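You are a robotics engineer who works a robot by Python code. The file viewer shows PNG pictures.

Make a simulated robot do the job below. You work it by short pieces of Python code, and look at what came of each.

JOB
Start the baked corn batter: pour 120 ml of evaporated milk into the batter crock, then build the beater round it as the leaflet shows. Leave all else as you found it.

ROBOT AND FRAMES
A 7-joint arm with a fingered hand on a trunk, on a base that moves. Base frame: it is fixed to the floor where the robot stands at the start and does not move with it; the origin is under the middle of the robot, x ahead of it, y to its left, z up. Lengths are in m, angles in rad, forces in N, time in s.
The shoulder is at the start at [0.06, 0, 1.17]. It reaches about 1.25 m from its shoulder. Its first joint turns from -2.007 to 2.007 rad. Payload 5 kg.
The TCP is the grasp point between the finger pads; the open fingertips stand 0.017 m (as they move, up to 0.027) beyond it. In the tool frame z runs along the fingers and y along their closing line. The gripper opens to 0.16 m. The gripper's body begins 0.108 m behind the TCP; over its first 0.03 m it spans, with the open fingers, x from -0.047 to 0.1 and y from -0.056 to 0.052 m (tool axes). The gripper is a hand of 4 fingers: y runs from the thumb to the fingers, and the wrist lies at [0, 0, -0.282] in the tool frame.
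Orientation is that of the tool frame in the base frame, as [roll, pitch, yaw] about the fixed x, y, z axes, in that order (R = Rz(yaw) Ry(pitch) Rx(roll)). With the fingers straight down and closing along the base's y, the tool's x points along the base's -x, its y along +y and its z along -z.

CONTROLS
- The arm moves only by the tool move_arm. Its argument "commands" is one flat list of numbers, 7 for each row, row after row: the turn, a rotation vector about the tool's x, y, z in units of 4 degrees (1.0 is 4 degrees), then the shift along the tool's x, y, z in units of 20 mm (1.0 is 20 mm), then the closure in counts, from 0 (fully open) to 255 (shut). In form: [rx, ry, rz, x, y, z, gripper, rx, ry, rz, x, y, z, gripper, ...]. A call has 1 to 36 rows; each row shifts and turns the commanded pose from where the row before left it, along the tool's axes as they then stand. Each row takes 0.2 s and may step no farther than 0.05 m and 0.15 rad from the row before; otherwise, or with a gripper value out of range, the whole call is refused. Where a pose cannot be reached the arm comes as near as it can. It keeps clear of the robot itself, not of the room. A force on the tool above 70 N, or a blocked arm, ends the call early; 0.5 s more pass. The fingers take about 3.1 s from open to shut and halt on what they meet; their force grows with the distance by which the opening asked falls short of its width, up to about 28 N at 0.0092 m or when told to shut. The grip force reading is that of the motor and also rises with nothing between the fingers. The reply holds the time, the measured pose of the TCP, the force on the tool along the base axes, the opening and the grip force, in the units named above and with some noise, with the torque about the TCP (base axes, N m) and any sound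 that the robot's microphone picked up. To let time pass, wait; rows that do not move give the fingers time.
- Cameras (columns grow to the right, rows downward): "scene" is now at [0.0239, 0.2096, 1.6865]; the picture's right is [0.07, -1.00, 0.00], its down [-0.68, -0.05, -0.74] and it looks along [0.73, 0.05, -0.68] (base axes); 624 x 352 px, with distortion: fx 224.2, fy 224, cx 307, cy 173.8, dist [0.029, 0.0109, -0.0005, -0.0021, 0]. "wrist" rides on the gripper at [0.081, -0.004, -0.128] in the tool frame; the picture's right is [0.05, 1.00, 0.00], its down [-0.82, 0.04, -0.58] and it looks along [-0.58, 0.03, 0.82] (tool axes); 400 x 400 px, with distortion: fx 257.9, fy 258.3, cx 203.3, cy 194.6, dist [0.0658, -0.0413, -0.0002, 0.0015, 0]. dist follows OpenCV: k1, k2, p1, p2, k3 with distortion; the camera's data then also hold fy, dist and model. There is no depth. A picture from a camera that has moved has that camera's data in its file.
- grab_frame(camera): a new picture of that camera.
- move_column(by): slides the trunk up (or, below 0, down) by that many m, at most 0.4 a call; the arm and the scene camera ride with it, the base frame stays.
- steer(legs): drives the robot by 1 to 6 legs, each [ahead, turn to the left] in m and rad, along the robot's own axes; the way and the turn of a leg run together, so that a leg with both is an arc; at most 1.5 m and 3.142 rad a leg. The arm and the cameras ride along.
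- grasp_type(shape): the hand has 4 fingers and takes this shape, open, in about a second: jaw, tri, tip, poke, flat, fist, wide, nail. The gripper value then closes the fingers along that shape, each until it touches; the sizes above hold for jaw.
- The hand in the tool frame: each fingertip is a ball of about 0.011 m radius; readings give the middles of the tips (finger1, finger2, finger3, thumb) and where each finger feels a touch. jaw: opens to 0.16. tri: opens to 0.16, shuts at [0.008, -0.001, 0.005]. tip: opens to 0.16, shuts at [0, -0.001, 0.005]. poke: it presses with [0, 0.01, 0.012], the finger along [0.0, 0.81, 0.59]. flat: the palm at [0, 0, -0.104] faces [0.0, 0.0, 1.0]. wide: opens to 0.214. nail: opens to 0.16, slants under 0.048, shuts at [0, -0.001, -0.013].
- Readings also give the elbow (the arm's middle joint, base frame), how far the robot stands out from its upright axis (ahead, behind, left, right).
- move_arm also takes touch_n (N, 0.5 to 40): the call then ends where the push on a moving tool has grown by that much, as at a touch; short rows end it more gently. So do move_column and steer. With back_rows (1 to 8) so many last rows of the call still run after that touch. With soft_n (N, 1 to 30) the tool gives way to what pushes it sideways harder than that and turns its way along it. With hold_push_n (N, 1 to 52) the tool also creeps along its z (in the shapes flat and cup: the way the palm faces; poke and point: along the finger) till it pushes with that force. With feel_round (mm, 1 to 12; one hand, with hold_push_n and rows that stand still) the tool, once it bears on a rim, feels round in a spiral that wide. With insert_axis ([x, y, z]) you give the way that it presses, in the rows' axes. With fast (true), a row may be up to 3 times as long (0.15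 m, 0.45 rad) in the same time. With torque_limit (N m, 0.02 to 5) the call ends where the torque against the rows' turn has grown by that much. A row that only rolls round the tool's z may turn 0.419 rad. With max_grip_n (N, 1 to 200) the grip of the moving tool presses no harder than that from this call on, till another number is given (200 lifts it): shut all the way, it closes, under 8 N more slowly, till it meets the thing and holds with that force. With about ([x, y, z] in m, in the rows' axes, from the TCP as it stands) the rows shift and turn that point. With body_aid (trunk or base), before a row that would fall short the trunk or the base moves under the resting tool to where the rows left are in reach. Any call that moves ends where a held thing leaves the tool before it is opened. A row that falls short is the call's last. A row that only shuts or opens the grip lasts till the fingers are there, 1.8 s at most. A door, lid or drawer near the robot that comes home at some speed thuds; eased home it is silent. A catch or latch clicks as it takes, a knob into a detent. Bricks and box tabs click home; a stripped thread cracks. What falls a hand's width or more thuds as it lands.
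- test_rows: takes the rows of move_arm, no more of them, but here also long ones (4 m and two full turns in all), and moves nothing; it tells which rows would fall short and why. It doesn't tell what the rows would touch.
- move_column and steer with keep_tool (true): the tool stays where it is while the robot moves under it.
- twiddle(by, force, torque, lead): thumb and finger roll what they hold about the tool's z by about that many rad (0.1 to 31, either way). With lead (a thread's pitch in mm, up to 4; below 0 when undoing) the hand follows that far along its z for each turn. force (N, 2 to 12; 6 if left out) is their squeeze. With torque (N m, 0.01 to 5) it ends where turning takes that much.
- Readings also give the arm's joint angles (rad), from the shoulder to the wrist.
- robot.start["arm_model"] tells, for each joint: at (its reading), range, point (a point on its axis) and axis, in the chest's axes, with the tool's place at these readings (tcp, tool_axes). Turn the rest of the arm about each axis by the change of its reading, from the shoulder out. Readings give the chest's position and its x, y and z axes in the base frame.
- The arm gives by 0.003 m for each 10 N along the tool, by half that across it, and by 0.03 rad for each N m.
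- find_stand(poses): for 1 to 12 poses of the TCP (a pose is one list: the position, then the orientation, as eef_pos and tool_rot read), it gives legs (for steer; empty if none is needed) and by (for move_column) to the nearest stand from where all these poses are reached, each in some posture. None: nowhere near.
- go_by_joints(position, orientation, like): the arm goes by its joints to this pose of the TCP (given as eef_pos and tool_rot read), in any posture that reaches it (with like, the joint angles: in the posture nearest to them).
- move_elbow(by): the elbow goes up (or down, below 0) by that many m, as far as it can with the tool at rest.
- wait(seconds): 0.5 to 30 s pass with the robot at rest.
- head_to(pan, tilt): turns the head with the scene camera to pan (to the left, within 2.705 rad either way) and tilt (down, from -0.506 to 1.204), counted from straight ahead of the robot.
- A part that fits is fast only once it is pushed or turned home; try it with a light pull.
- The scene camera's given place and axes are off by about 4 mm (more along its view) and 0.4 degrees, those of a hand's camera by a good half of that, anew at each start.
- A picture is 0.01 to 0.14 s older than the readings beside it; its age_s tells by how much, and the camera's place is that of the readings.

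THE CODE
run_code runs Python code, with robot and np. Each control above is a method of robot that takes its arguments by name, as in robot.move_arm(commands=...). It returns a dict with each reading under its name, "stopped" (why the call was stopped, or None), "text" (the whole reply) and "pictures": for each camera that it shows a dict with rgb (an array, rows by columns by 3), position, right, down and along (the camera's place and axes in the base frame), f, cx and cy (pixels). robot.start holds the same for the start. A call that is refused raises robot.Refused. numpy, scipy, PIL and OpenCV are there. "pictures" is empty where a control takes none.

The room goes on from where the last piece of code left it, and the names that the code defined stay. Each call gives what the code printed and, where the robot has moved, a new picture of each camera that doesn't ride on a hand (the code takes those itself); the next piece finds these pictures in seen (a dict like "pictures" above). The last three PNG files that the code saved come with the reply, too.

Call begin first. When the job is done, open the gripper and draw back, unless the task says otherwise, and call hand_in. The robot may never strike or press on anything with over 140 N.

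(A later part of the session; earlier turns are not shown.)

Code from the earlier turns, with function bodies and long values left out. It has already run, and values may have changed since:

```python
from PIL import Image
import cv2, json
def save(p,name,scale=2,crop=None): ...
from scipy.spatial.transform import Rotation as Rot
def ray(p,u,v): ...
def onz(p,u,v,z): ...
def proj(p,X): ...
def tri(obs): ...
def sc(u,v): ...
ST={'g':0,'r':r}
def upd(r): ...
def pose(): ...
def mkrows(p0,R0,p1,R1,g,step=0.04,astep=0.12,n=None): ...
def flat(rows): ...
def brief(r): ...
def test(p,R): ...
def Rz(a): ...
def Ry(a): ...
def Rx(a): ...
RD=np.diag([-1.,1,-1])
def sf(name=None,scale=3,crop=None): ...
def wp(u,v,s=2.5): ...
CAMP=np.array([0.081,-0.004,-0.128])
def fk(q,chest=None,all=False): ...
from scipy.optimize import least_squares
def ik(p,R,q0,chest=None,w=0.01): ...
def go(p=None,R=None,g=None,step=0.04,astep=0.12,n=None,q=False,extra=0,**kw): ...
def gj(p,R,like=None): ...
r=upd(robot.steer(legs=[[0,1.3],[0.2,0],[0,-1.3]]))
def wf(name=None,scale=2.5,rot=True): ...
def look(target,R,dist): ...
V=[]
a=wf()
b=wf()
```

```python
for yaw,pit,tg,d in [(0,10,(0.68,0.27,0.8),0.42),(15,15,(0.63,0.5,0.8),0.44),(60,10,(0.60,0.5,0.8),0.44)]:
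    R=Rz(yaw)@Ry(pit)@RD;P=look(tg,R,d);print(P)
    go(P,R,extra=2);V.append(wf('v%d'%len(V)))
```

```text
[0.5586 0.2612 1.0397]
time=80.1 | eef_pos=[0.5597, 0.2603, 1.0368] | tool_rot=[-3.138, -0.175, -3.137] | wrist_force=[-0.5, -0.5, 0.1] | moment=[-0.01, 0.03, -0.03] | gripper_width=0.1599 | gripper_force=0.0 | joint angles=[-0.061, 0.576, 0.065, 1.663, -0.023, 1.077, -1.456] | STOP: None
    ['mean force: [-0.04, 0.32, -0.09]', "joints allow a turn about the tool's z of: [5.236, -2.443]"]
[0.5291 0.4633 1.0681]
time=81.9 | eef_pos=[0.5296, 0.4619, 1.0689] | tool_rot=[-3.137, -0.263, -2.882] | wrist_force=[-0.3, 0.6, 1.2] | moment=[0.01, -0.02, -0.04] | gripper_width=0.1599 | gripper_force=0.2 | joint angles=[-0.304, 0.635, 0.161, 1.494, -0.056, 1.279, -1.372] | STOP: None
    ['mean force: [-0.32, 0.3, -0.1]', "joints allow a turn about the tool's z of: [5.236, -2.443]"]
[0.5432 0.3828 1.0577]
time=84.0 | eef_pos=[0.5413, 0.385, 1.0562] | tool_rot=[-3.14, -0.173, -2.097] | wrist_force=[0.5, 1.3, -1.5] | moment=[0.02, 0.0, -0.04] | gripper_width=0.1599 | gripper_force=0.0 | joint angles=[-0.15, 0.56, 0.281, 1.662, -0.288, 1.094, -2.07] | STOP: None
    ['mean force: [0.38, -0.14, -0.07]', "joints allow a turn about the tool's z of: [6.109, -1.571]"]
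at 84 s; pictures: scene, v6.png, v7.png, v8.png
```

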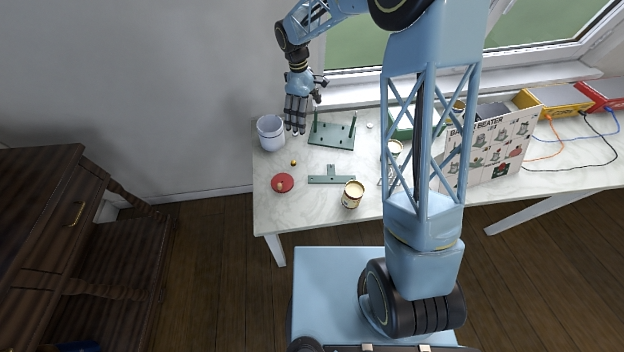

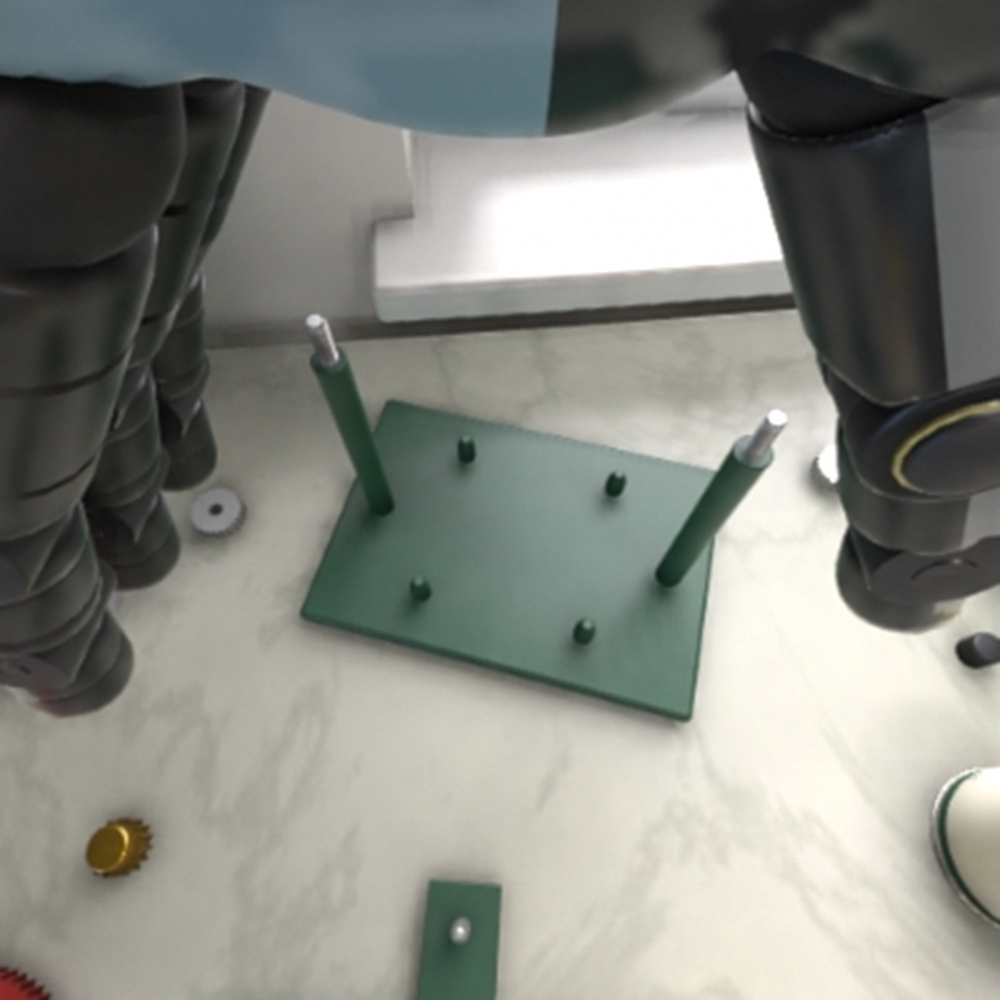

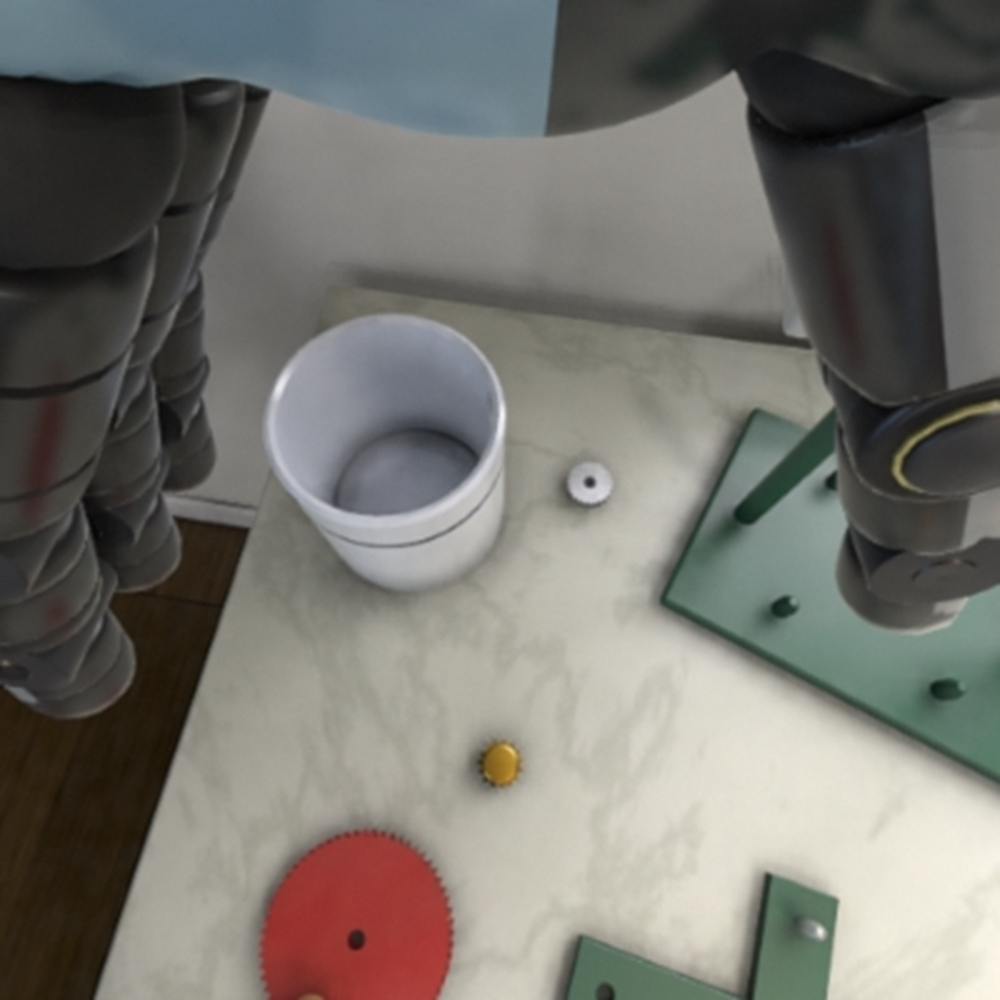

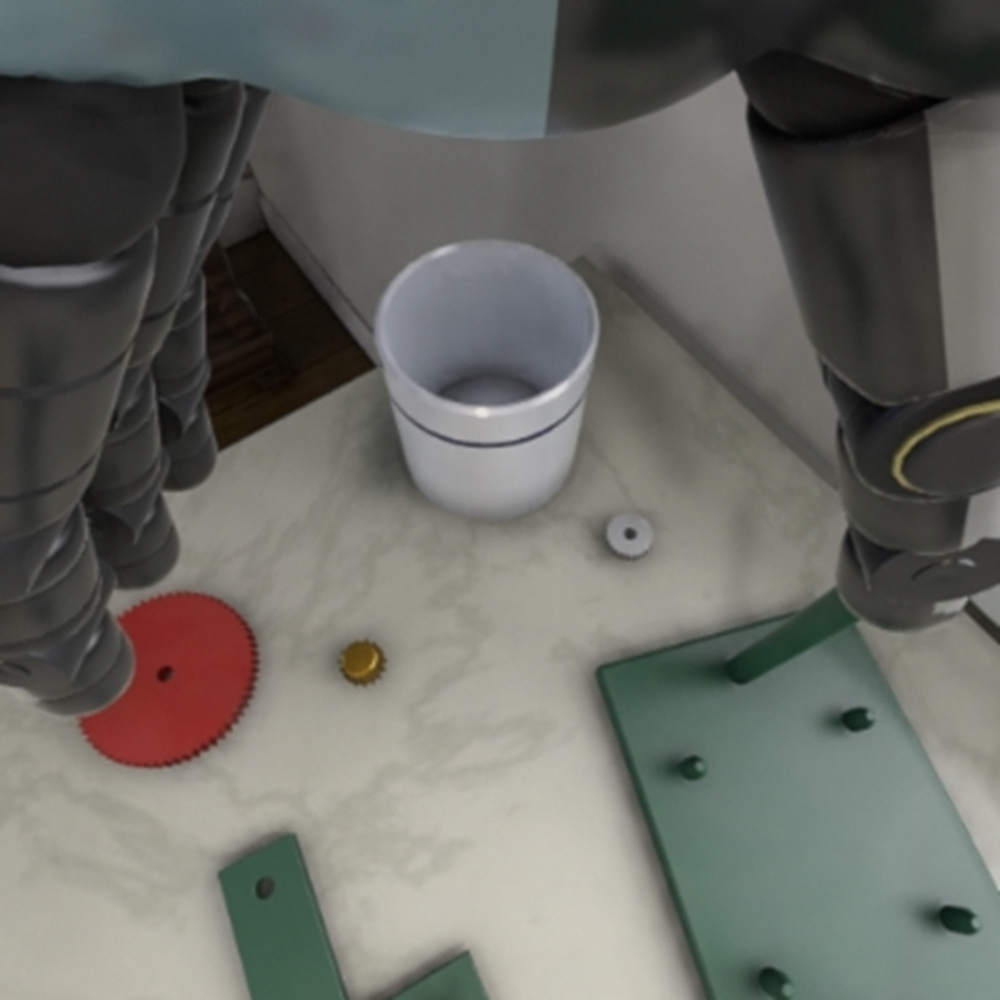

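```python
OBS={
'brL':{0:(426,585),1:(364,543),2:(584,628),3:(692,520),8:(265,887)},
'brC':{0:(593,594),1:(431,694),2:(663,496),3:(617,413),4:(668,984),5:(148,859)},
'brR':{0:(765,603),1:(515,888),2:(731,385),3:(553,322),4:(717,789),5:(317,869)},
'gearH':{0:(173,605),1:(256,377),2:(471,903),3:(858,699),7:(356,939),8:(164,673)},
'nutL':{0:(339,185),1:(701,265),3:(325,879),6:(216,509),7:(589,482),8:(630,533)},
'nutR':{4:(303,392),5:(576,346)},
'brcLf':{0:(397,549),1:(386,504),2:(535,641),3:(680,558),7:(581,936),8:(293,834)},
'brcLn':{0:(390,623),1:(320,533),2:(600,681),3:(734,531),8:(219,873)},
'brcRf':{0:(797,571),1:(574,908),2:(716,354),3:(521,317),4:(688,741),5:(359,828)},
'brcRn':{0:(804,643),1:(494,956),2:(773,379),3:(567,298),4:(762,772),5:(348,914)},
'brTL':{0:(561,456),1:(558,594),2:(526,456),3:(526,485),4:(494,940),5:(154,699),6:(430,880),7:(768,873)},
'brTR':{0:(624,458),1:(592,653),2:(556,412),3:(500,443),4:(521,863),5:(220,702),6:(501,885),7:(837,897)},
'postR':{5:(342,269),6:(777,417),4:(213,428)},
}
Rc0=V[0]['tR'].T@np.stack([V[0]['right'],V[0]['down'],V[0]['along']],1);pc0=V[0]['tR'].T@(V[0]['position']-V[0]['tp'])
for v in V: print(v['tR'].T@(v['position']-v['tp']),Rot.from_matrix(Rc0.T@v['tR'].T@np.stack([v['right'],v['down'],v['along']],1)).as_rotvec())
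def corr(p,c):
    q=dict(p);R=np.stack([p['right'],p['down'],p['along']],1)
    q['position']=p['position']+R@c[:3];R2=R@Rot.from_rotvec(c[3:6]).as_matrix()
    q['right'],q['down'],q['along']=R2.T;return q
names=list(OBS)
X0=np.array([tri([(V[i],*wp(*uv)) for i,uv in OBS[n].items()])[0] for n in names])
def res(x,pv=False):
    c=x[:6];X=x[6:6+3*len(names)].reshape(-1,3);out=[]
    Vc=[corr(v,c) for v in V]
    if pv:
        D=x[6+3*len(names):].reshape(-1,6);Vc=[corr(v,d) for v,d in zip(Vc,D)]
    for n,Xn in zip(names,X):
        for i,uv in OBS[n].items(): out+=list((proj(Vc[i],Xn)[0]-wp(*uv))/0.35)
    out+=list(c[:3]/0.003)+list(c[3:]/0.005)
    if pv: out+=list((D/np.array([.0004]*3+[.001]*3)).ravel())
    return np.array(out)
print('rms0',np.std(res(np.r_[np.zeros(6),X0.ravel()]))*0.35)
s=least_squares(res,np.r_[np.zeros(6),X0.ravel()],x_scale=0.001);print('rms',np.std(s.fun)*0.35,s.x[:6])
s2=least_squares(res,np.r_[s.x,np.zeros(6*len(V))],x_scale=0.001,kwargs={'pv':True});print('rms',np.std(s2.fun)*0.35,s2.x[:6],np.sqrt(np.diag(np.linalg.inv(s2.jac.T@s2.jac)))[:6])
for n,a,b in zip(names,X0,s2.x[6:].reshape(-1,3)): print(n,a,b)
print(s2.x[6+3*len(names):].reshape(-1,6))
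```

```text
[ 0.0819 -0.0044 -0.1267] [ 0.  0. -0.]
[ 0.0808 -0.0043 -0.1282] [-0.0008  0.0012 -0.    ]
[ 0.0805 -0.0043 -0.1304] [ 0.0009  0.0006 -0.0017]
[ 0.0792 -0.0031 -0.1277] [ 0.0022  0.0034 -0.0025]
[ 0.0804 -0.0047 -0.1314] [ 0.0009 -0.0014 -0.0056]
[ 0.0811 -0.0047 -0.1283] [ 0.0041  0.0016 -0.004 ]
[ 0.0811 -0.0041 -0.1284] [ 0.001   0.0026 -0.0014]
[ 0.0823 -0.0037 -0.1279] [0.0006 0.0013 0.0007]
[ 0.0807 -0.006  -0.1296] [0.0047 0.0011 0.0009]
rms0 1.5023374969304386
rms 0.44519970993382046 [ 0.0034 -0.0001 -0.0054 -0.0083  0.0017  0.0016]
rms 0.27943675040408766 [ 0.0026  0.0003 -0.0021 -0.0037  0.0032  0.002 ] [0.0007 0.0012 0.0024 0.0016 0.0016 0.0014]
brL [0.3941 0.3622 0.8057] [0.3944 0.3637 0.8105]
brC [0.3917 0.2721 0.8074] [0.3934 0.2739 0.8111]
brR [0.3909 0.1818 0.8068] [0.3924 0.184  0.8104]
gearH [0.3775 0.493  0.8094] [0.378  0.4944 0.8136]
nutL [0.6687 0.4409 0.8105] [0.668  0.443  0.8142]
nutR [0.7197 0.0456 0.8083] [0.7197 0.0496 0.8155]
brcLf [0.4138 0.3794 0.8036] [0.414  0.3814 0.8073]
brcLn [0.374  0.3802 0.8027] [0.3744 0.3816 0.8076]
brcRf [0.4096 0.1634 0.8043] [0.4114 0.1655 0.8079]
brcRn [0.3709 0.164  0.8053] [0.3728 0.1662 0.809 ]
brTL [0.473  0.2889 0.8044] [0.4742 0.2911 0.8077]
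brTR [0.4731 0.2527 0.8044] [0.4742 0.2552 0.8078]
postR [0.6389 0.1609 0.9763] [0.6388 0.1638 0.9807]
[[-0.0002  0.      0.      0.     -0.0002 -0.    ]
 [ 0.0002 -0.0004  0.      0.001   0.0004  0.0002]
 [-0.      0.0001  0.0003  0.0003  0.0006 -0.0005]
 [-0.0003  0.0001 -0.0003 -0.0002 -0.0006 -0.0003]
 [ 0.0005 -0.0002  0.0001 -0.0002  0.0008 -0.0002]
 [ 0.0001 -0.0001  0.      0.0001 -0.      0.0006]
 [-0.0004 -0.0002 -0.0005  0.0006 -0.0006  0.0004]
 [-0.0002  0.0005  0.0001 -0.0013 -0.0004 -0.0004]
 [ 0.0002  0.0002  0.0002 -0.0005  0.0002  0.0003]]
at 84 s; pictures: none, as the robot has not moved
```

```python
import time
go([0.45,0.3,1.08],RD)
for i in range(6):
    p=wf();r=upd(robot.wait(seconds=0.5));print(r['time'],r['eef_pos'],r['tool_rot'],p['position'],p['along'],p['age_s'])
print(r['text'])
for s_ in (10,10,10,30,30):
    r=upd(robot.wait(seconds=s_));print(s_,r['mean force'] if 'mean force' in r else r['text'],r['moment'])
print(r.keys())
```

```text
time=86.5 | eef_pos=[0.4503, 0.301, 1.0806] | tool_rot=[3.139, -0.006, 3.14] | wrist_force=[-0.2, -0.6, 0.5] | moment=[-0.02, 0.03, 0.03] | gripper_width=0.1599 | gripper_force=0.1 | joint angles=[-0.126, 0.276, 0.093, 2.03, -0.03, 0.843, -1.346] | STOP: None
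    ["joints allow a turn about the tool's z of: [5.411, -2.618]"]
87.0 [0.4503, 0.3009, 1.0806] [3.14, -0.008, -3.141] [0.3716 0.2959 1.2089] [ 0.5731  0.0304 -0.819 ] 0.097
87.5 [0.4503, 0.301, 1.0807] [3.14, -0.008, -3.141] [0.3718 0.2958 1.209 ] [ 0.5719  0.0308 -0.8198] 0.071
88.0 [0.4503, 0.301, 1.0807] [3.14, -0.008, -3.141] [0.3718 0.2958 1.209 ] [ 0.5719  0.0309 -0.8198] 0.078
88.5 [0.4503, 0.301, 1.0807] [3.14, -0.008, -3.141] [0.3718 0.2958 1.209 ] [ 0.5719  0.0309 -0.8198] 0.086
89.0 [0.4503, 0.301, 1.0807] [3.14, -0.008, -3.141] [0.3718 0.2958 1.209 ] [ 0.5719  0.0309 -0.8198] 0.093
89.5 [0.4503, 0.301, 1.0807] [3.14, -0.008, -3.141] [0.3718 0.2958 1.209 ] [ 0.5719  0.0309 -0.8198] 0.101
time: 89.5
eef_pos: [0.4503, 0.301, 1.0807]
tool_rot: [3.14, -0.008, -3.141]
wrist_force: [-0.1, -0.1, 0.5]
mean force: [0.43, -0.26, 0.16]
moment: [0.0, 0.0, 0.01]
gripper_width: 0.1599
gripper_force: 0.0
shape: jaw
fingertips: [[0.0303, 0.0905, 0.0061], [-0.0001, 0.0904, 0.0056], [-0.0307, 0.0903, 0.0064], [0.0001, -0.0922, 0.004]]
joint angles: [-0.126, 0.276, 0.093, 2.03, -0.03, 0.845, -1.347]
elbow: [0.0898, 0.2193, 1.6389]
trunk travel left (down, up): [-0.525, 0.465]
robot x, y, heading: [-0.1432, 0.1932, -0.009]
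stands out: [0.659, 0.31, 0.35, 0.35]
chest position: [-0.1446, 0.1949, 1.1691]
chest axes: [[0.9999, -0.0104, -0.0001], [0.0104, 0.9999, -0.0001], [0.0001, 0.0001, 1.0]]
head pan, tilt: [0.0, 1.0]
10 [0.04, 0.03, -0.04] [-0.01, 0.02, 0.01]
10 [0.03, 0.06, -0.02] [-0.01, -0.04, -0.02]
10 [0.08, -0.02, -0.03] [0.0, 0.03, 0.01]
30 [0.0, 0.0, -0.02] [0.01, -0.01, 0.02]
30 [0.0, -0.03, 0.02] [-0.03, -0.01, -0.01]
dict_keys(['stopped', 'text', 'time', 'eef_pos', 'tool_rot', 'wrist_force', 'mean force', 'moment', 'gripper_width', 'gripper_force', 'shape', 'fingertips', 'joint angles', 'elbow', 'trunk travel left (down, up)', 'robot x, y, heading', 'stands out', 'chest position', 'chest axes', 'head pan, tilt', 'pictures'])
at 180 s; pictures: scene
```

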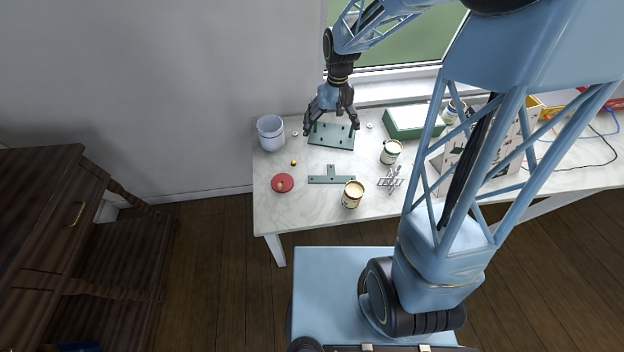

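```python
CAL=s2.x[:6].copy()
def wf(name=None,scale=2.5,rot=True,w=0.7):
    if w: upd(robot.wait(seconds=w))
    r=robot.grab_frame(camera='wrist');p=dict(r['pictures']['wrist'])
    p['tp'],p['tR']=pose()
    raw=p;p=corr(raw,CAL);p['raw']=raw
    if name: save(p['rgb'][::-1,::-1] if rot else p,name,scale)
    return p
C=[]
for yaw,pit,tg,d in [(0,0,(0.44,0.34,0.8),0.36),(0,30,(0.43,0.33,0.8),0.28),(0,30,(0.46,0.33,0.8),0.45),(50,15,(0.43,0.33,0.8),0.36),(-45,15,(0.43,0.33,0.8),0.34),(-90,25,(0.43,0.33,0.8),0.27),(-90,0,(0.43,0.30,0.8),0.42),(-135,15,(0.43,0.31,0.8),0.36),(-175,5,(0.42,0.31,0.8),0.42)]:
    R=Rz(yaw)@Ry(pit)@RD;P=look(tg,R,d);print(P)
```

```text
[0.3134 0.3331 0.9659]
[0.4106 0.3255 0.9274]
[0.4252 0.3203 1.0966]
[0.3843 0.2648 0.993 ]
[0.3743 0.3767 0.9743]
[0.4258 0.3586 0.9154]
[0.4212 0.4612 1.0149]
[0.4812 0.371  0.993 ]
[0.5605 0.3311 1.0282]
at 180 s; pictures: none, as the robot has not moved
```

```python
C=[]
for yaw,pit,tg,d in [(0,0,(0.44,0.34,0.8),0.37),(0,30,(0.43,0.33,0.8),0.28),(0,30,(0.46,0.33,0.8),0.45),(50,15,(0.43,0.33,0.8),0.36),(-45,15,(0.43,0.33,0.8),0.34),(-90,25,(0.43,0.33,0.8),0.27),(-90,0,(0.43,0.30,0.8),0.42),(-135,15,(0.43,0.31,0.8),0.36),(-175,5,(0.42,0.31,0.8),0.42)]:
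    R=Rz(yaw)@Ry(pit)@RD;P=look(tg,R,d)
    go(P,R,q=True);C.append(wf())
def sheet(ims,name,cols=3,scale=1.2):
    ims=[i['rgb'][::-1,::-1] if isinstance(i,dict) else i for i in ims]
    h,w=ims[0].shape[:2];rows=(len(ims)+cols-1)//cols
    M=np.zeros((rows*h,cols*w,3),np.uint8)
    for k,i in enumerate(ims): M[k//cols*h:k//cols*h+h,k%cols*w:k%cols*w+w]=i
    save(M,name,scale)
sheet(C,'cal')
brief(ST['r'])
```

```text
time=202.4 | eef_pos=[0.5607, 0.3317, 1.0286] | tool_rot=[-3.14, -0.09, 0.087] | wrist_force=[0.0, -0.6, 0.1] | moment=[0.02, -0.03, 0.01] | gripper_width=0.1599 | gripper_force=0.0 | joint angles=[-0.499, 0.503, -0.353, 1.843, 0.239, 0.745, 1.497] | STOP: None
    ['mean force: [0.3, -0.41, -0.12]']
at 202 s; pictures: scene, cal.png
```

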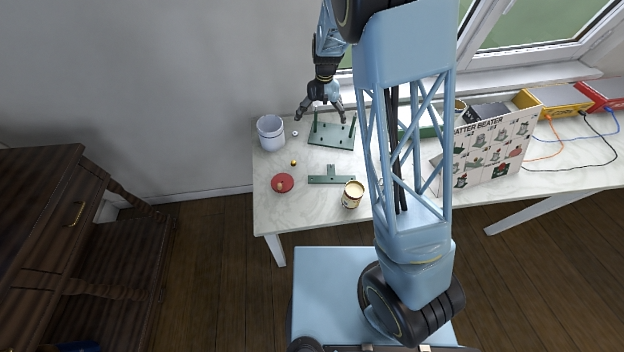

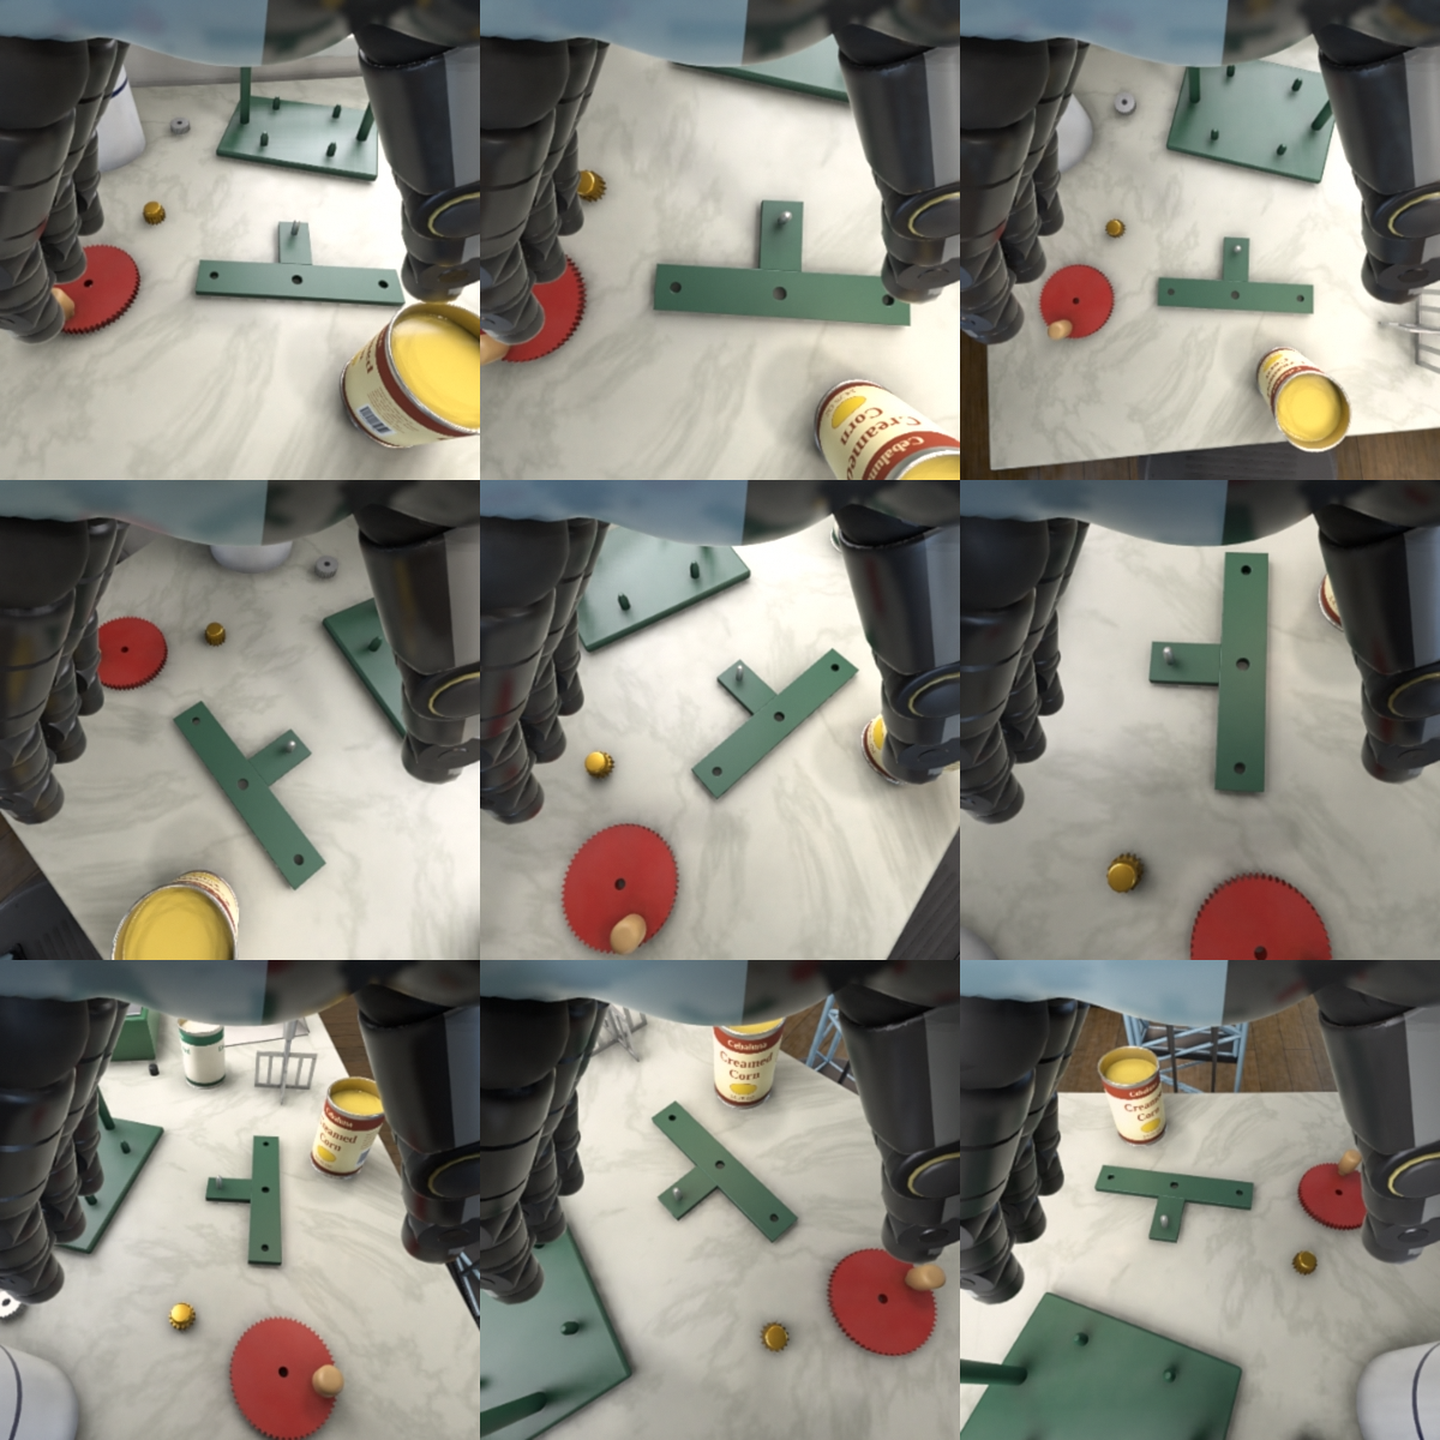

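```python
PT={n:x for n,x in zip(names,s2.x[6:6+3*len(names)].reshape(-1,3))}
def blob(p,X,rad,feat):
    uv=proj(p,X)[0];rp=rad*p['f']/np.dot(X-p['position'],p['along'])
    if not(15<uv[0]<385 and 15<uv[1]<385): return None
    im=p['rgb'].astype(float);F=feat(im)
    yy,xx=np.mgrid[:400,:400]
    for it in range(4):
        d=np.hypot(xx-uv[0],yy-uv[1]);ring=(d>rp*1.5+1)&(d<rp*1.5+2.5);m=d<=rp*1.5+1
        bg=np.median(F[ring]);lo=np.percentile(F[d<rp*0.8+0.5],60)
        w=np.clip((bg-F)/(bg-lo+1e-6),0.2,0.8)-0.2;w=w*m
        if w.sum()<1 or bg-lo<8 or np.std(F[ring])>0.3*(bg-lo): return None
        uv=np.array([(w*xx).sum(),(w*yy).sum()])/w.sum()
    return uv
fg=lambda im:im[...,1]*1.6-im[...,0];fr=lambda im:im[...,0]
O2=[]
for i,p in enumerate(C):
    for n,f_,rad in [('brL',fg,.005),('brC',fg,.006),('brR',fg,.005),('gearH',fr,.0045),('nutL',fr,.0035)]:
        uv=blob(p,PT[n],rad,f_)
        if uv is not None and np.linalg.norm(uv-proj(p,PT[n])[0])<3.5: O2.append((i,n,uv));print(i,n,uv-proj(p,PT[n])[0])
n2=sorted(set(o[1] for o in O2))
def res2(x):
    c=x[:6];X=x[6:].reshape(-1,3);Vc=[corr(p['raw'],c) for p in C]
    return np.r_[np.concatenate([(proj(Vc[i],X[n2.index(n)])[0]-uv)/0.25 for i,n,uv in O2]),c[:3]/.003,c[3:]/.005]
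s3=least_squares(res2,np.r_[CAL,np.concatenate([PT[n] for n in n2])],x_scale=.001,loss='soft_l1')
print(np.std(s3.fun)*.25,s3.x[:6],np.sqrt(np.diag(np.linalg.inv(s3.jac.T@s3.jac)))[:9])
for n,x in zip(n2,s3.x[6:].reshape(-1,3)):print(n,x)
for v in C: v=v['raw'];print(v['tR'].T@(v['position']-v['tp']),Rot.from_matrix(Rc0.T@v['tR'].T@np.stack([v['right'],v['down'],v['along']],1)).as_rotvec())
```

```text
0 brL [ 0.5887 -0.5467]
0 brC [ 0.4983 -0.6432]
0 brR [ 0.4149 -0.3133]
0 gearH [ 0.7716 -1.2015]
0 nutL [ 0.6801 -0.6073]
1 brL [1.0415 0.1695]
1 brC [0.8002 0.252 ]
2 brL [-0.4148  0.0438]
2 brC [-0.5781  0.1899]
2 brR [-0.614  0.294]
2 gearH [-0.3993 -0.2172]
2 nutL [0.0979 0.0277]
3 brL [-0.2703  0.1833]
3 brC [-0.3624  0.3183]
3 brR [-0.4488  0.5395]
3 gearH [-0.2472 -0.3252]
3 nutL [ 0.3698 -0.0372]
4 brL [ 0.2771 -1.0566]
4 brC [ 0.2672 -1.0393]
4 brR [ 0.2181 -0.8714]
4 gearH [ 0.1839 -1.5412]
5 brL [ 1.5619 -0.0065]
5 brC [ 1.6035 -0.3293]
5 brR [ 1.5528 -0.5748]
6 brL [ 0.5499 -0.8053]
6 brC [ 0.6739 -0.8715]
6 brR [ 0.594  -0.4682]
6 gearH [ 0.5336 -1.729 ]
7 brL [ 0.2001 -1.0014]
7 brC [ 0.2998 -1.2516]
7 brR [ 0.2823 -1.197 ]
7 gearH [ 0.2966 -0.7135]
8 brL [-0.6074 -0.127 ]
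8 brC [-0.3051 -0.6158]
8 brR [-0.1348 -0.3443]
8 gearH [-0.6804 -0.0778]
0.32256467145522205 [-0.0006  0.0007 -0.0022 -0.003   0.012  -0.0099] [0.0006 0.0006 0.0016 0.0016 0.0019 0.0067 0.0004 0.0004 0.0006]
brC [0.3945 0.2734 0.8092]
brL [0.3942 0.3638 0.8092]
brR [0.395  0.1833 0.8092]
gearH [0.3752 0.495  0.8116]
nutL [0.6684 0.4481 0.8115]
[ 0.0808 -0.0037 -0.1294] [ 0.0017  0.0002 -0.0038]
[ 0.0808 -0.004  -0.1285] [0.002  0.0006 0.0003]
[ 0.0814 -0.0053 -0.1285] [ 0.0011  0.0004 -0.0061]
[ 0.0783 -0.0047 -0.1291] [ 0.0041  0.0001 -0.0015]
[ 0.0812 -0.0049 -0.1281] [0.0037 0.0011 0.0013]
[ 0.0791 -0.0031 -0.1276] [ 0.0027  0.0003 -0.004 ]
[ 0.0813 -0.003  -0.129 ] [ 0.0012 -0.0005 -0.0013]
[ 0.0797 -0.0048 -0.128 ] [ 0.0052  0.0041 -0.0016]
[ 0.0798 -0.0037 -0.1286] [ 0.0002 -0.0007 -0.0028]
at 202 s; pictures: none, as the robot has not moved
```

```python
def fromtool(p):
    q=dict(p);q['position']=p['tp']+p['tR']@np.array([0.0805,-0.004,-0.1285]);R=p['tR']@Rc0
    q['right'],q['down'],q['along']=R.T;return q
def res3(x,src):
    c=x[:6];X=x[6:].reshape(-1,3);Vc=[corr(src(p['raw']),c) for p in C]
    return np.r_[np.concatenate([(proj(Vc[i],X[n2.index(n)])[0]-uv)/0.25 for i,n,uv in O2]),c[:3]/.003,c[3:]/.005]
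for src in (lambda p:p,fromtool):
    s4=least_squares(res3,s3.x,x_scale=.001,args=(src,))
    print(np.std(s4.fun)*.25,s4.x[:6]);print(s4.x[6:].reshape(-1,3))
    e=s4.fun[:-6].reshape(-1,2)*.25
    print(np.array([e[[o[0]==i for o in O2]].mean(0) for i in range(9)]).T)
print(C[3]['raw']['position'],C[3]['raw']['right'],C[3]['tp'],np.linalg.norm(C[3]['raw']['right']))
r=robot.grab_frame(camera='wrist');print(r['taken'],r['text'])
```

```text
0.31786158401396425 [-0.0003  0.0007 -0.0025 -0.0028  0.0111 -0.0068]
[[0.3943 0.2734 0.8091]
 [0.3942 0.3638 0.8092]
 [0.3944 0.1832 0.809 ]
 [0.3758 0.4954 0.8115]
 [0.6687 0.4472 0.8117]]
[[-0.182  -0.0142  0.3265  0.2059  0.3004 -0.2142 -0.4431 -0.1123  0.0892]
 [ 0.0022  0.0638  0.0973 -0.2786  0.6731 -0.3812  0.094   0.1847 -0.471 ]]
0.3120321642390797 [ 0.0019 -0.0001 -0.0001 -0.0016  0.0046  0.0029]
[[0.3934 0.2741 0.8074]
 [0.3946 0.3643 0.8078]
 [0.3923 0.1839 0.8073]
 [0.3781 0.4952 0.8105]
 [0.6692 0.4434 0.8102]]
[[-0.0062 -0.134  -0.1458 -0.2748 -0.1677  0.1443  0.0374  0.3303  0.2623]
 [-0.0179  0.0009 -0.1678  0.5229 -0.6608  0.183  -0.2116 -0.1153  0.4391]]
[0.3593 0.2283 1.1384] [-0.8005  0.5993  0.012 ] [0.383  0.2642 0.9936] 1.0000523686287635
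 taken
at 202 s; pictures: none, as the robot has not moved
```

```python
def avgcam(p):
    a=fromtool(p);q=dict(p);q['position']=(a['position']+p['position'])/2
    R=Rot.from_matrix([np.stack([x['right'],x['down'],x['along']],1) for x in (a,p)]).mean().as_matrix()
    q['right'],q['down'],q['along']=R.T;return q
s4=least_squares(res3,s3.x,x_scale=.001,args=(avgcam,));print(np.std(s4.fun)*.25,s4.x[:6]);print(s4.x[6:].reshape(-1,3))
ALLV=[avgcam(v) for v in V]+[avgcam(c['raw']) for c in C]
AO=[(i,n,np.array(wp(*uv)),0.4) for n in OBS for i,uv in OBS[n].items()]+[(i+9,n,uv,0.2) for i,n,uv in O2]
def res5(x):
    c=x[:6];X=x[6:6+3*len(names)].reshape(-1,3);D=x[6+3*len(names):].reshape(-1,6)
    Vc=[corr(v,c+d) for v,d in zip(ALLV,D)]
    return np.r_[np.concatenate([(proj(Vc[i],X[names.index(n)])[0]-uv)/sg for i,n,uv,sg in AO]),c[:3]/.0025,c[3:]/.004,(D/np.array([.0004]*3+[.0012]*3)).ravel()]
s5=least_squares(res5,np.r_[s2.x[:6+3*len(names)],np.zeros(6*18)],x_scale=.001)
print(np.std(s5.fun),s5.x[:6],np.sqrt(np.diag(np.linalg.inv(s5.jac.T@s5.jac)))[:9])
PT={n:x for n,x in zip(names,s5.x[6:6+3*len(names)].reshape(-1,3))}
for n in PT:print(n,PT[n])
print(s5.x[6+3*len(names):].reshape(-1,6).std(0))
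```

```text
0.13094648630316255 [ 0.0008  0.0003 -0.001  -0.0021  0.0079 -0.0021]
[[0.3939 0.2738 0.8082]
 [0.3944 0.364  0.8085]
 [0.3934 0.1836 0.8082]
 [0.377  0.4951 0.811 ]
 [0.6688 0.4453 0.8109]]
0.5911040847763046 [ 0.0021  0.     -0.0008 -0.0028  0.0046  0.001 ] [0.0004 0.0005 0.0009 0.0013 0.0012 0.0013 0.0002 0.0002 0.001 ]
brL [0.3947 0.3642 0.8089]
brC [0.3938 0.2741 0.8087]
brR [0.393  0.184  0.8085]
gearH [0.3779 0.4951 0.8114]
nutL [0.6685 0.4438 0.8123]
nutR [0.7208 0.0493 0.813 ]
brcLf [0.4142 0.3818 0.8055]
brcLn [0.3747 0.382  0.8058]
brcRf [0.4119 0.1656 0.8058]
brcRn [0.3732 0.1662 0.8068]
brTL [0.4747 0.2914 0.8057]
brTR [0.4747 0.2554 0.8057]
postR [0.6394 0.1637 0.9787]
[0.0002 0.0002 0.0002 0.0006 0.0005 0.0005]
at 202 s; pictures: none, as the robot has not moved
```

```python
CAL=s5.x[:6].copy()
def wf(name=None,scale=2.5,rot=True,w=0.7):
    if w: upd(robot.wait(seconds=w))
    r=robot.grab_frame(camera='wrist');p=dict(r['pictures']['wrist'])
    p['tp'],p['tR']=pose()
    raw=p;p=corr(avgcam(raw),CAL);p['raw']=raw
    if name: save(p['rgb'][::-1,::-1] if rot else p,name,scale)
    return p
V=[corr(v,CAL+d) for v,d in zip(ALLV[:9],s5.x[6+3*len(names):].reshape(-1,6))]
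def circ(c,r,R=None,n=72):
    a=np.linspace(0,2*np.pi,n+1);P=np.stack([np.cos(a),np.sin(a),0*a],1)*r
    return np.array(c)+(P if R is None else P@R.T)
def view(p,name,c=None,half=60,scale=None,curves=(),rot=True,ret=False):
    # crop round c (3D point or raw pixel), with curves drawn
    if c is None: uv=np.array([200,200]);half=200
    else: uv=proj(p,c)[0] if len(c)==3 else np.array(c)
    scale=scale or 450/half
    x0,y0=int(uv[0]-half),int(uv[1]-half);N=int(round(2*half*scale))
    M=np.array([[1/scale,0,x0-0.5+0.5/scale],[0,1/scale,y0-0.5+0.5/scale]])
    if rot: M=np.array([[-1/scale,0,x0+2*half-0.5-0.5/scale],[0,-1/scale,y0+2*half-0.5-0.5/scale]])
    im=cv2.warpAffine(p['rgb'],M,(N,N),flags=cv2.INTER_CUBIC|cv2.WARP_INVERSE_MAP)
    Mi=cv2.invertAffineTransform(M)
    cols=[(255,0,0),(0,0,255),(255,0,255),(0,255,255),(255,128,0)]
    for k,cv in enumerate(curves):
        q=proj(p,cv)@Mi[:,:2].T+Mi[:,2]
        for a in q: cv2.circle(im,(int(round(a[0])),int(round(a[1]))),1 if len(q)>1 else 3,cols[k%5],-1)
    VW[name]=(p,M)
    if ret: return im
    Image.fromarray(im).save(name+'.png')
VW={}
def vp(name,u,v):
    p,M=VW[name];return (p,*(M@[u,v,1]))
print(tri([(V[4],*wp(647,354)),(V[5],*wp(705,646))]))
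go([0.5,0.25,1.08],Rz(-80)@RD,q=True)
R=Rz(-80)@Ry(-10)@RD;P=look((0.5,0.0,0.87),R,0.29);print(P)
```

```text
(array([ 0.5052, -0.0019,  0.895 ]), [0.0006, 0.0006])
[0.4772 0.1014 0.9622]
at 206 s; pictures: scene
```

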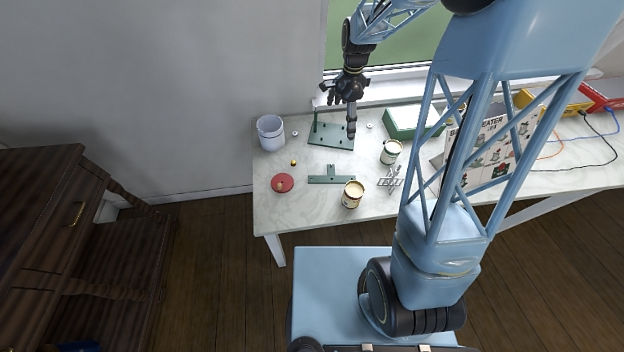

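```python
go([0.48,0.11,0.985],R,q=True);T1=wf()
view(T1,'t1',np.array([0.505,-0.002,0.86]),75)
go([0.49,0.10,1.02],Rz(-80)@Ry(10)@RD,q=True)
R=Rz(-80)@Ry(25)@RD;P=look((0.505,0.0,0.89),R,0.27);print(P)
go(P,R,q=True);T2=wf()
view(T2,'t2',np.array([0.505,-0.002,0.89]),60)
```

```text
[0.4959 0.0274 1.0054]
at 211 s; pictures: scene, t1.png, t2.png
```

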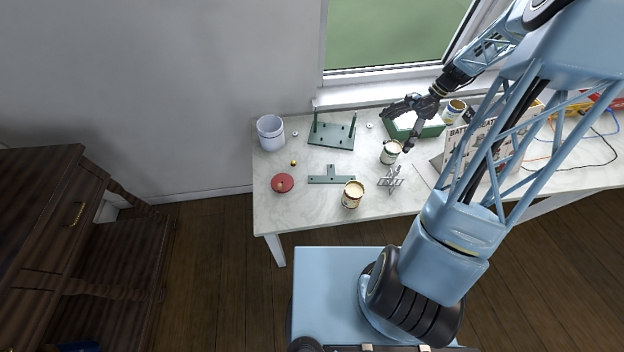

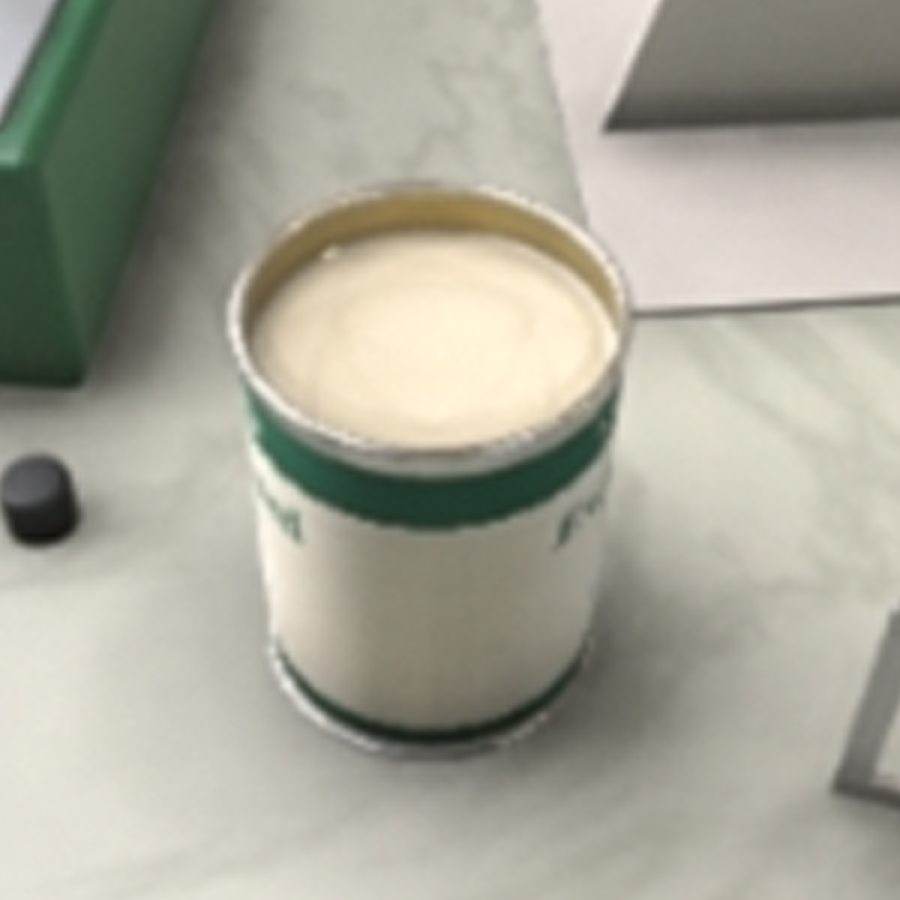

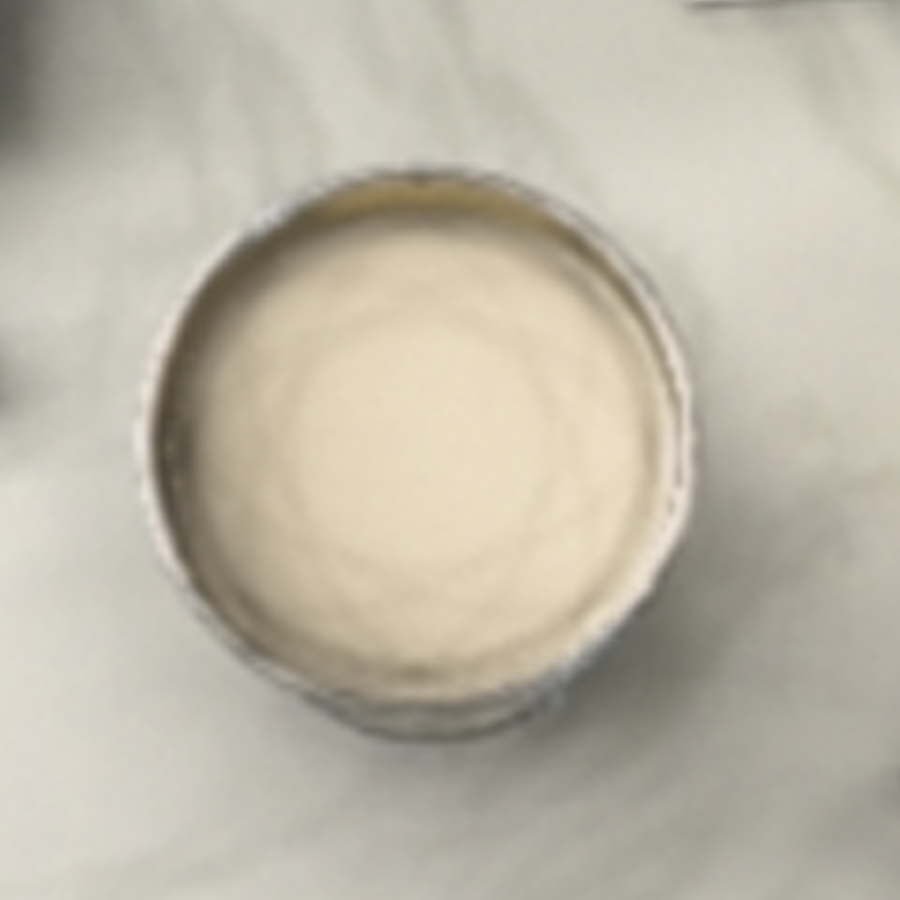

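```python
def fitc(obs,c0,r0,fix=None):
    # obs: list of (p,u,v); horizontal circle
    def f(x):
        if fix:
            x=x.copy()
            for k,v in fix.items(): x[k]=v
        return [np.linalg.norm(onz(*o,x[2])[:2]-x[:2])-x[3] for o in obs]
    s=least_squares(f,np.r_[c0,r0],x_scale=.001);x=s.x
    if fix:
        for k,v in fix.items(): x[k]=v
    return x,float(np.std(s.fun))
o=[vp('t1',*a) for a in [(430,179),(226,322),(634,315),(300,211),(560,212),(430,460),(290,420)]]+[vp('t2',*a) for a in [(420,166),(137,440),(697,440),(230,236),(615,237),(420,714),(222,639),(620,632)]]
TIN,e=fitc(o,[0.505,0,0.895],0.038);print('tin rim',TIN,e)
print('bottom',fitc([vp('t1',*a) for a in [(430,758),(268,660),(592,660),(330,730),(530,732)]],[.505,0,.8],.038,{0:TIN[0],1:TIN[1],3:TIN[3]}))
print('inner',fitc([vp('t2',*a) for a in [(420,182),(153,440),(680,440),(420,699)]],[.505,0,.8],.038,{2:TIN[2]}))
print('milk',fitc([vp('t1',*a) for a in [(430,227),(320,248),(540,250)]],[.505,0,.88],.036,{0:TIN[0],1:TIN[1],3:TIN[3]-.0018}))
o=[(V[7],*wp(*a)) for a in [(395,314),(264,425),(507,413),(375,526),(300,350),(470,340)]]+[(V[8],*wp(*a)) for a in [(487,239),(375,330),(599,325),(485,418),(410,265),(565,263)]]
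CR,e=fitc(o,[0.6,0.55,0.93],0.06);print('crock rim',CR,e)
view(V[8],'c1',np.array([CR[0],CR[1],0.87]),70,curves=[circ(CR[:3],CR[3]),circ([CR[0],CR[1],0.8],CR[3])])
view(V[7],'c2',np.array([CR[0],CR[1],0.87]),70,curves=[circ(CR[:3],CR[3]),circ([CR[0],CR[1],0.8],CR[3])])
```

```text
tin rim [ 0.5075 -0.0008  0.8998  0.0383] 0.0003357912971200413
bottom (array([ 0.5075, -0.0008,  0.8024,  0.0383]), 0.0005213227487057858)
inner (array([ 0.5077, -0.0005,  0.8998,  0.0357]), 7.058196513858114e-05)
milk (array([ 0.5075, -0.0008,  0.8891,  0.0365]), 0.00042821965854929775)
crock rim [0.6223 0.5526 0.9253 0.0608] 0.0004124821421635158
at 211 s; pictures: c1.png, c2.png
```

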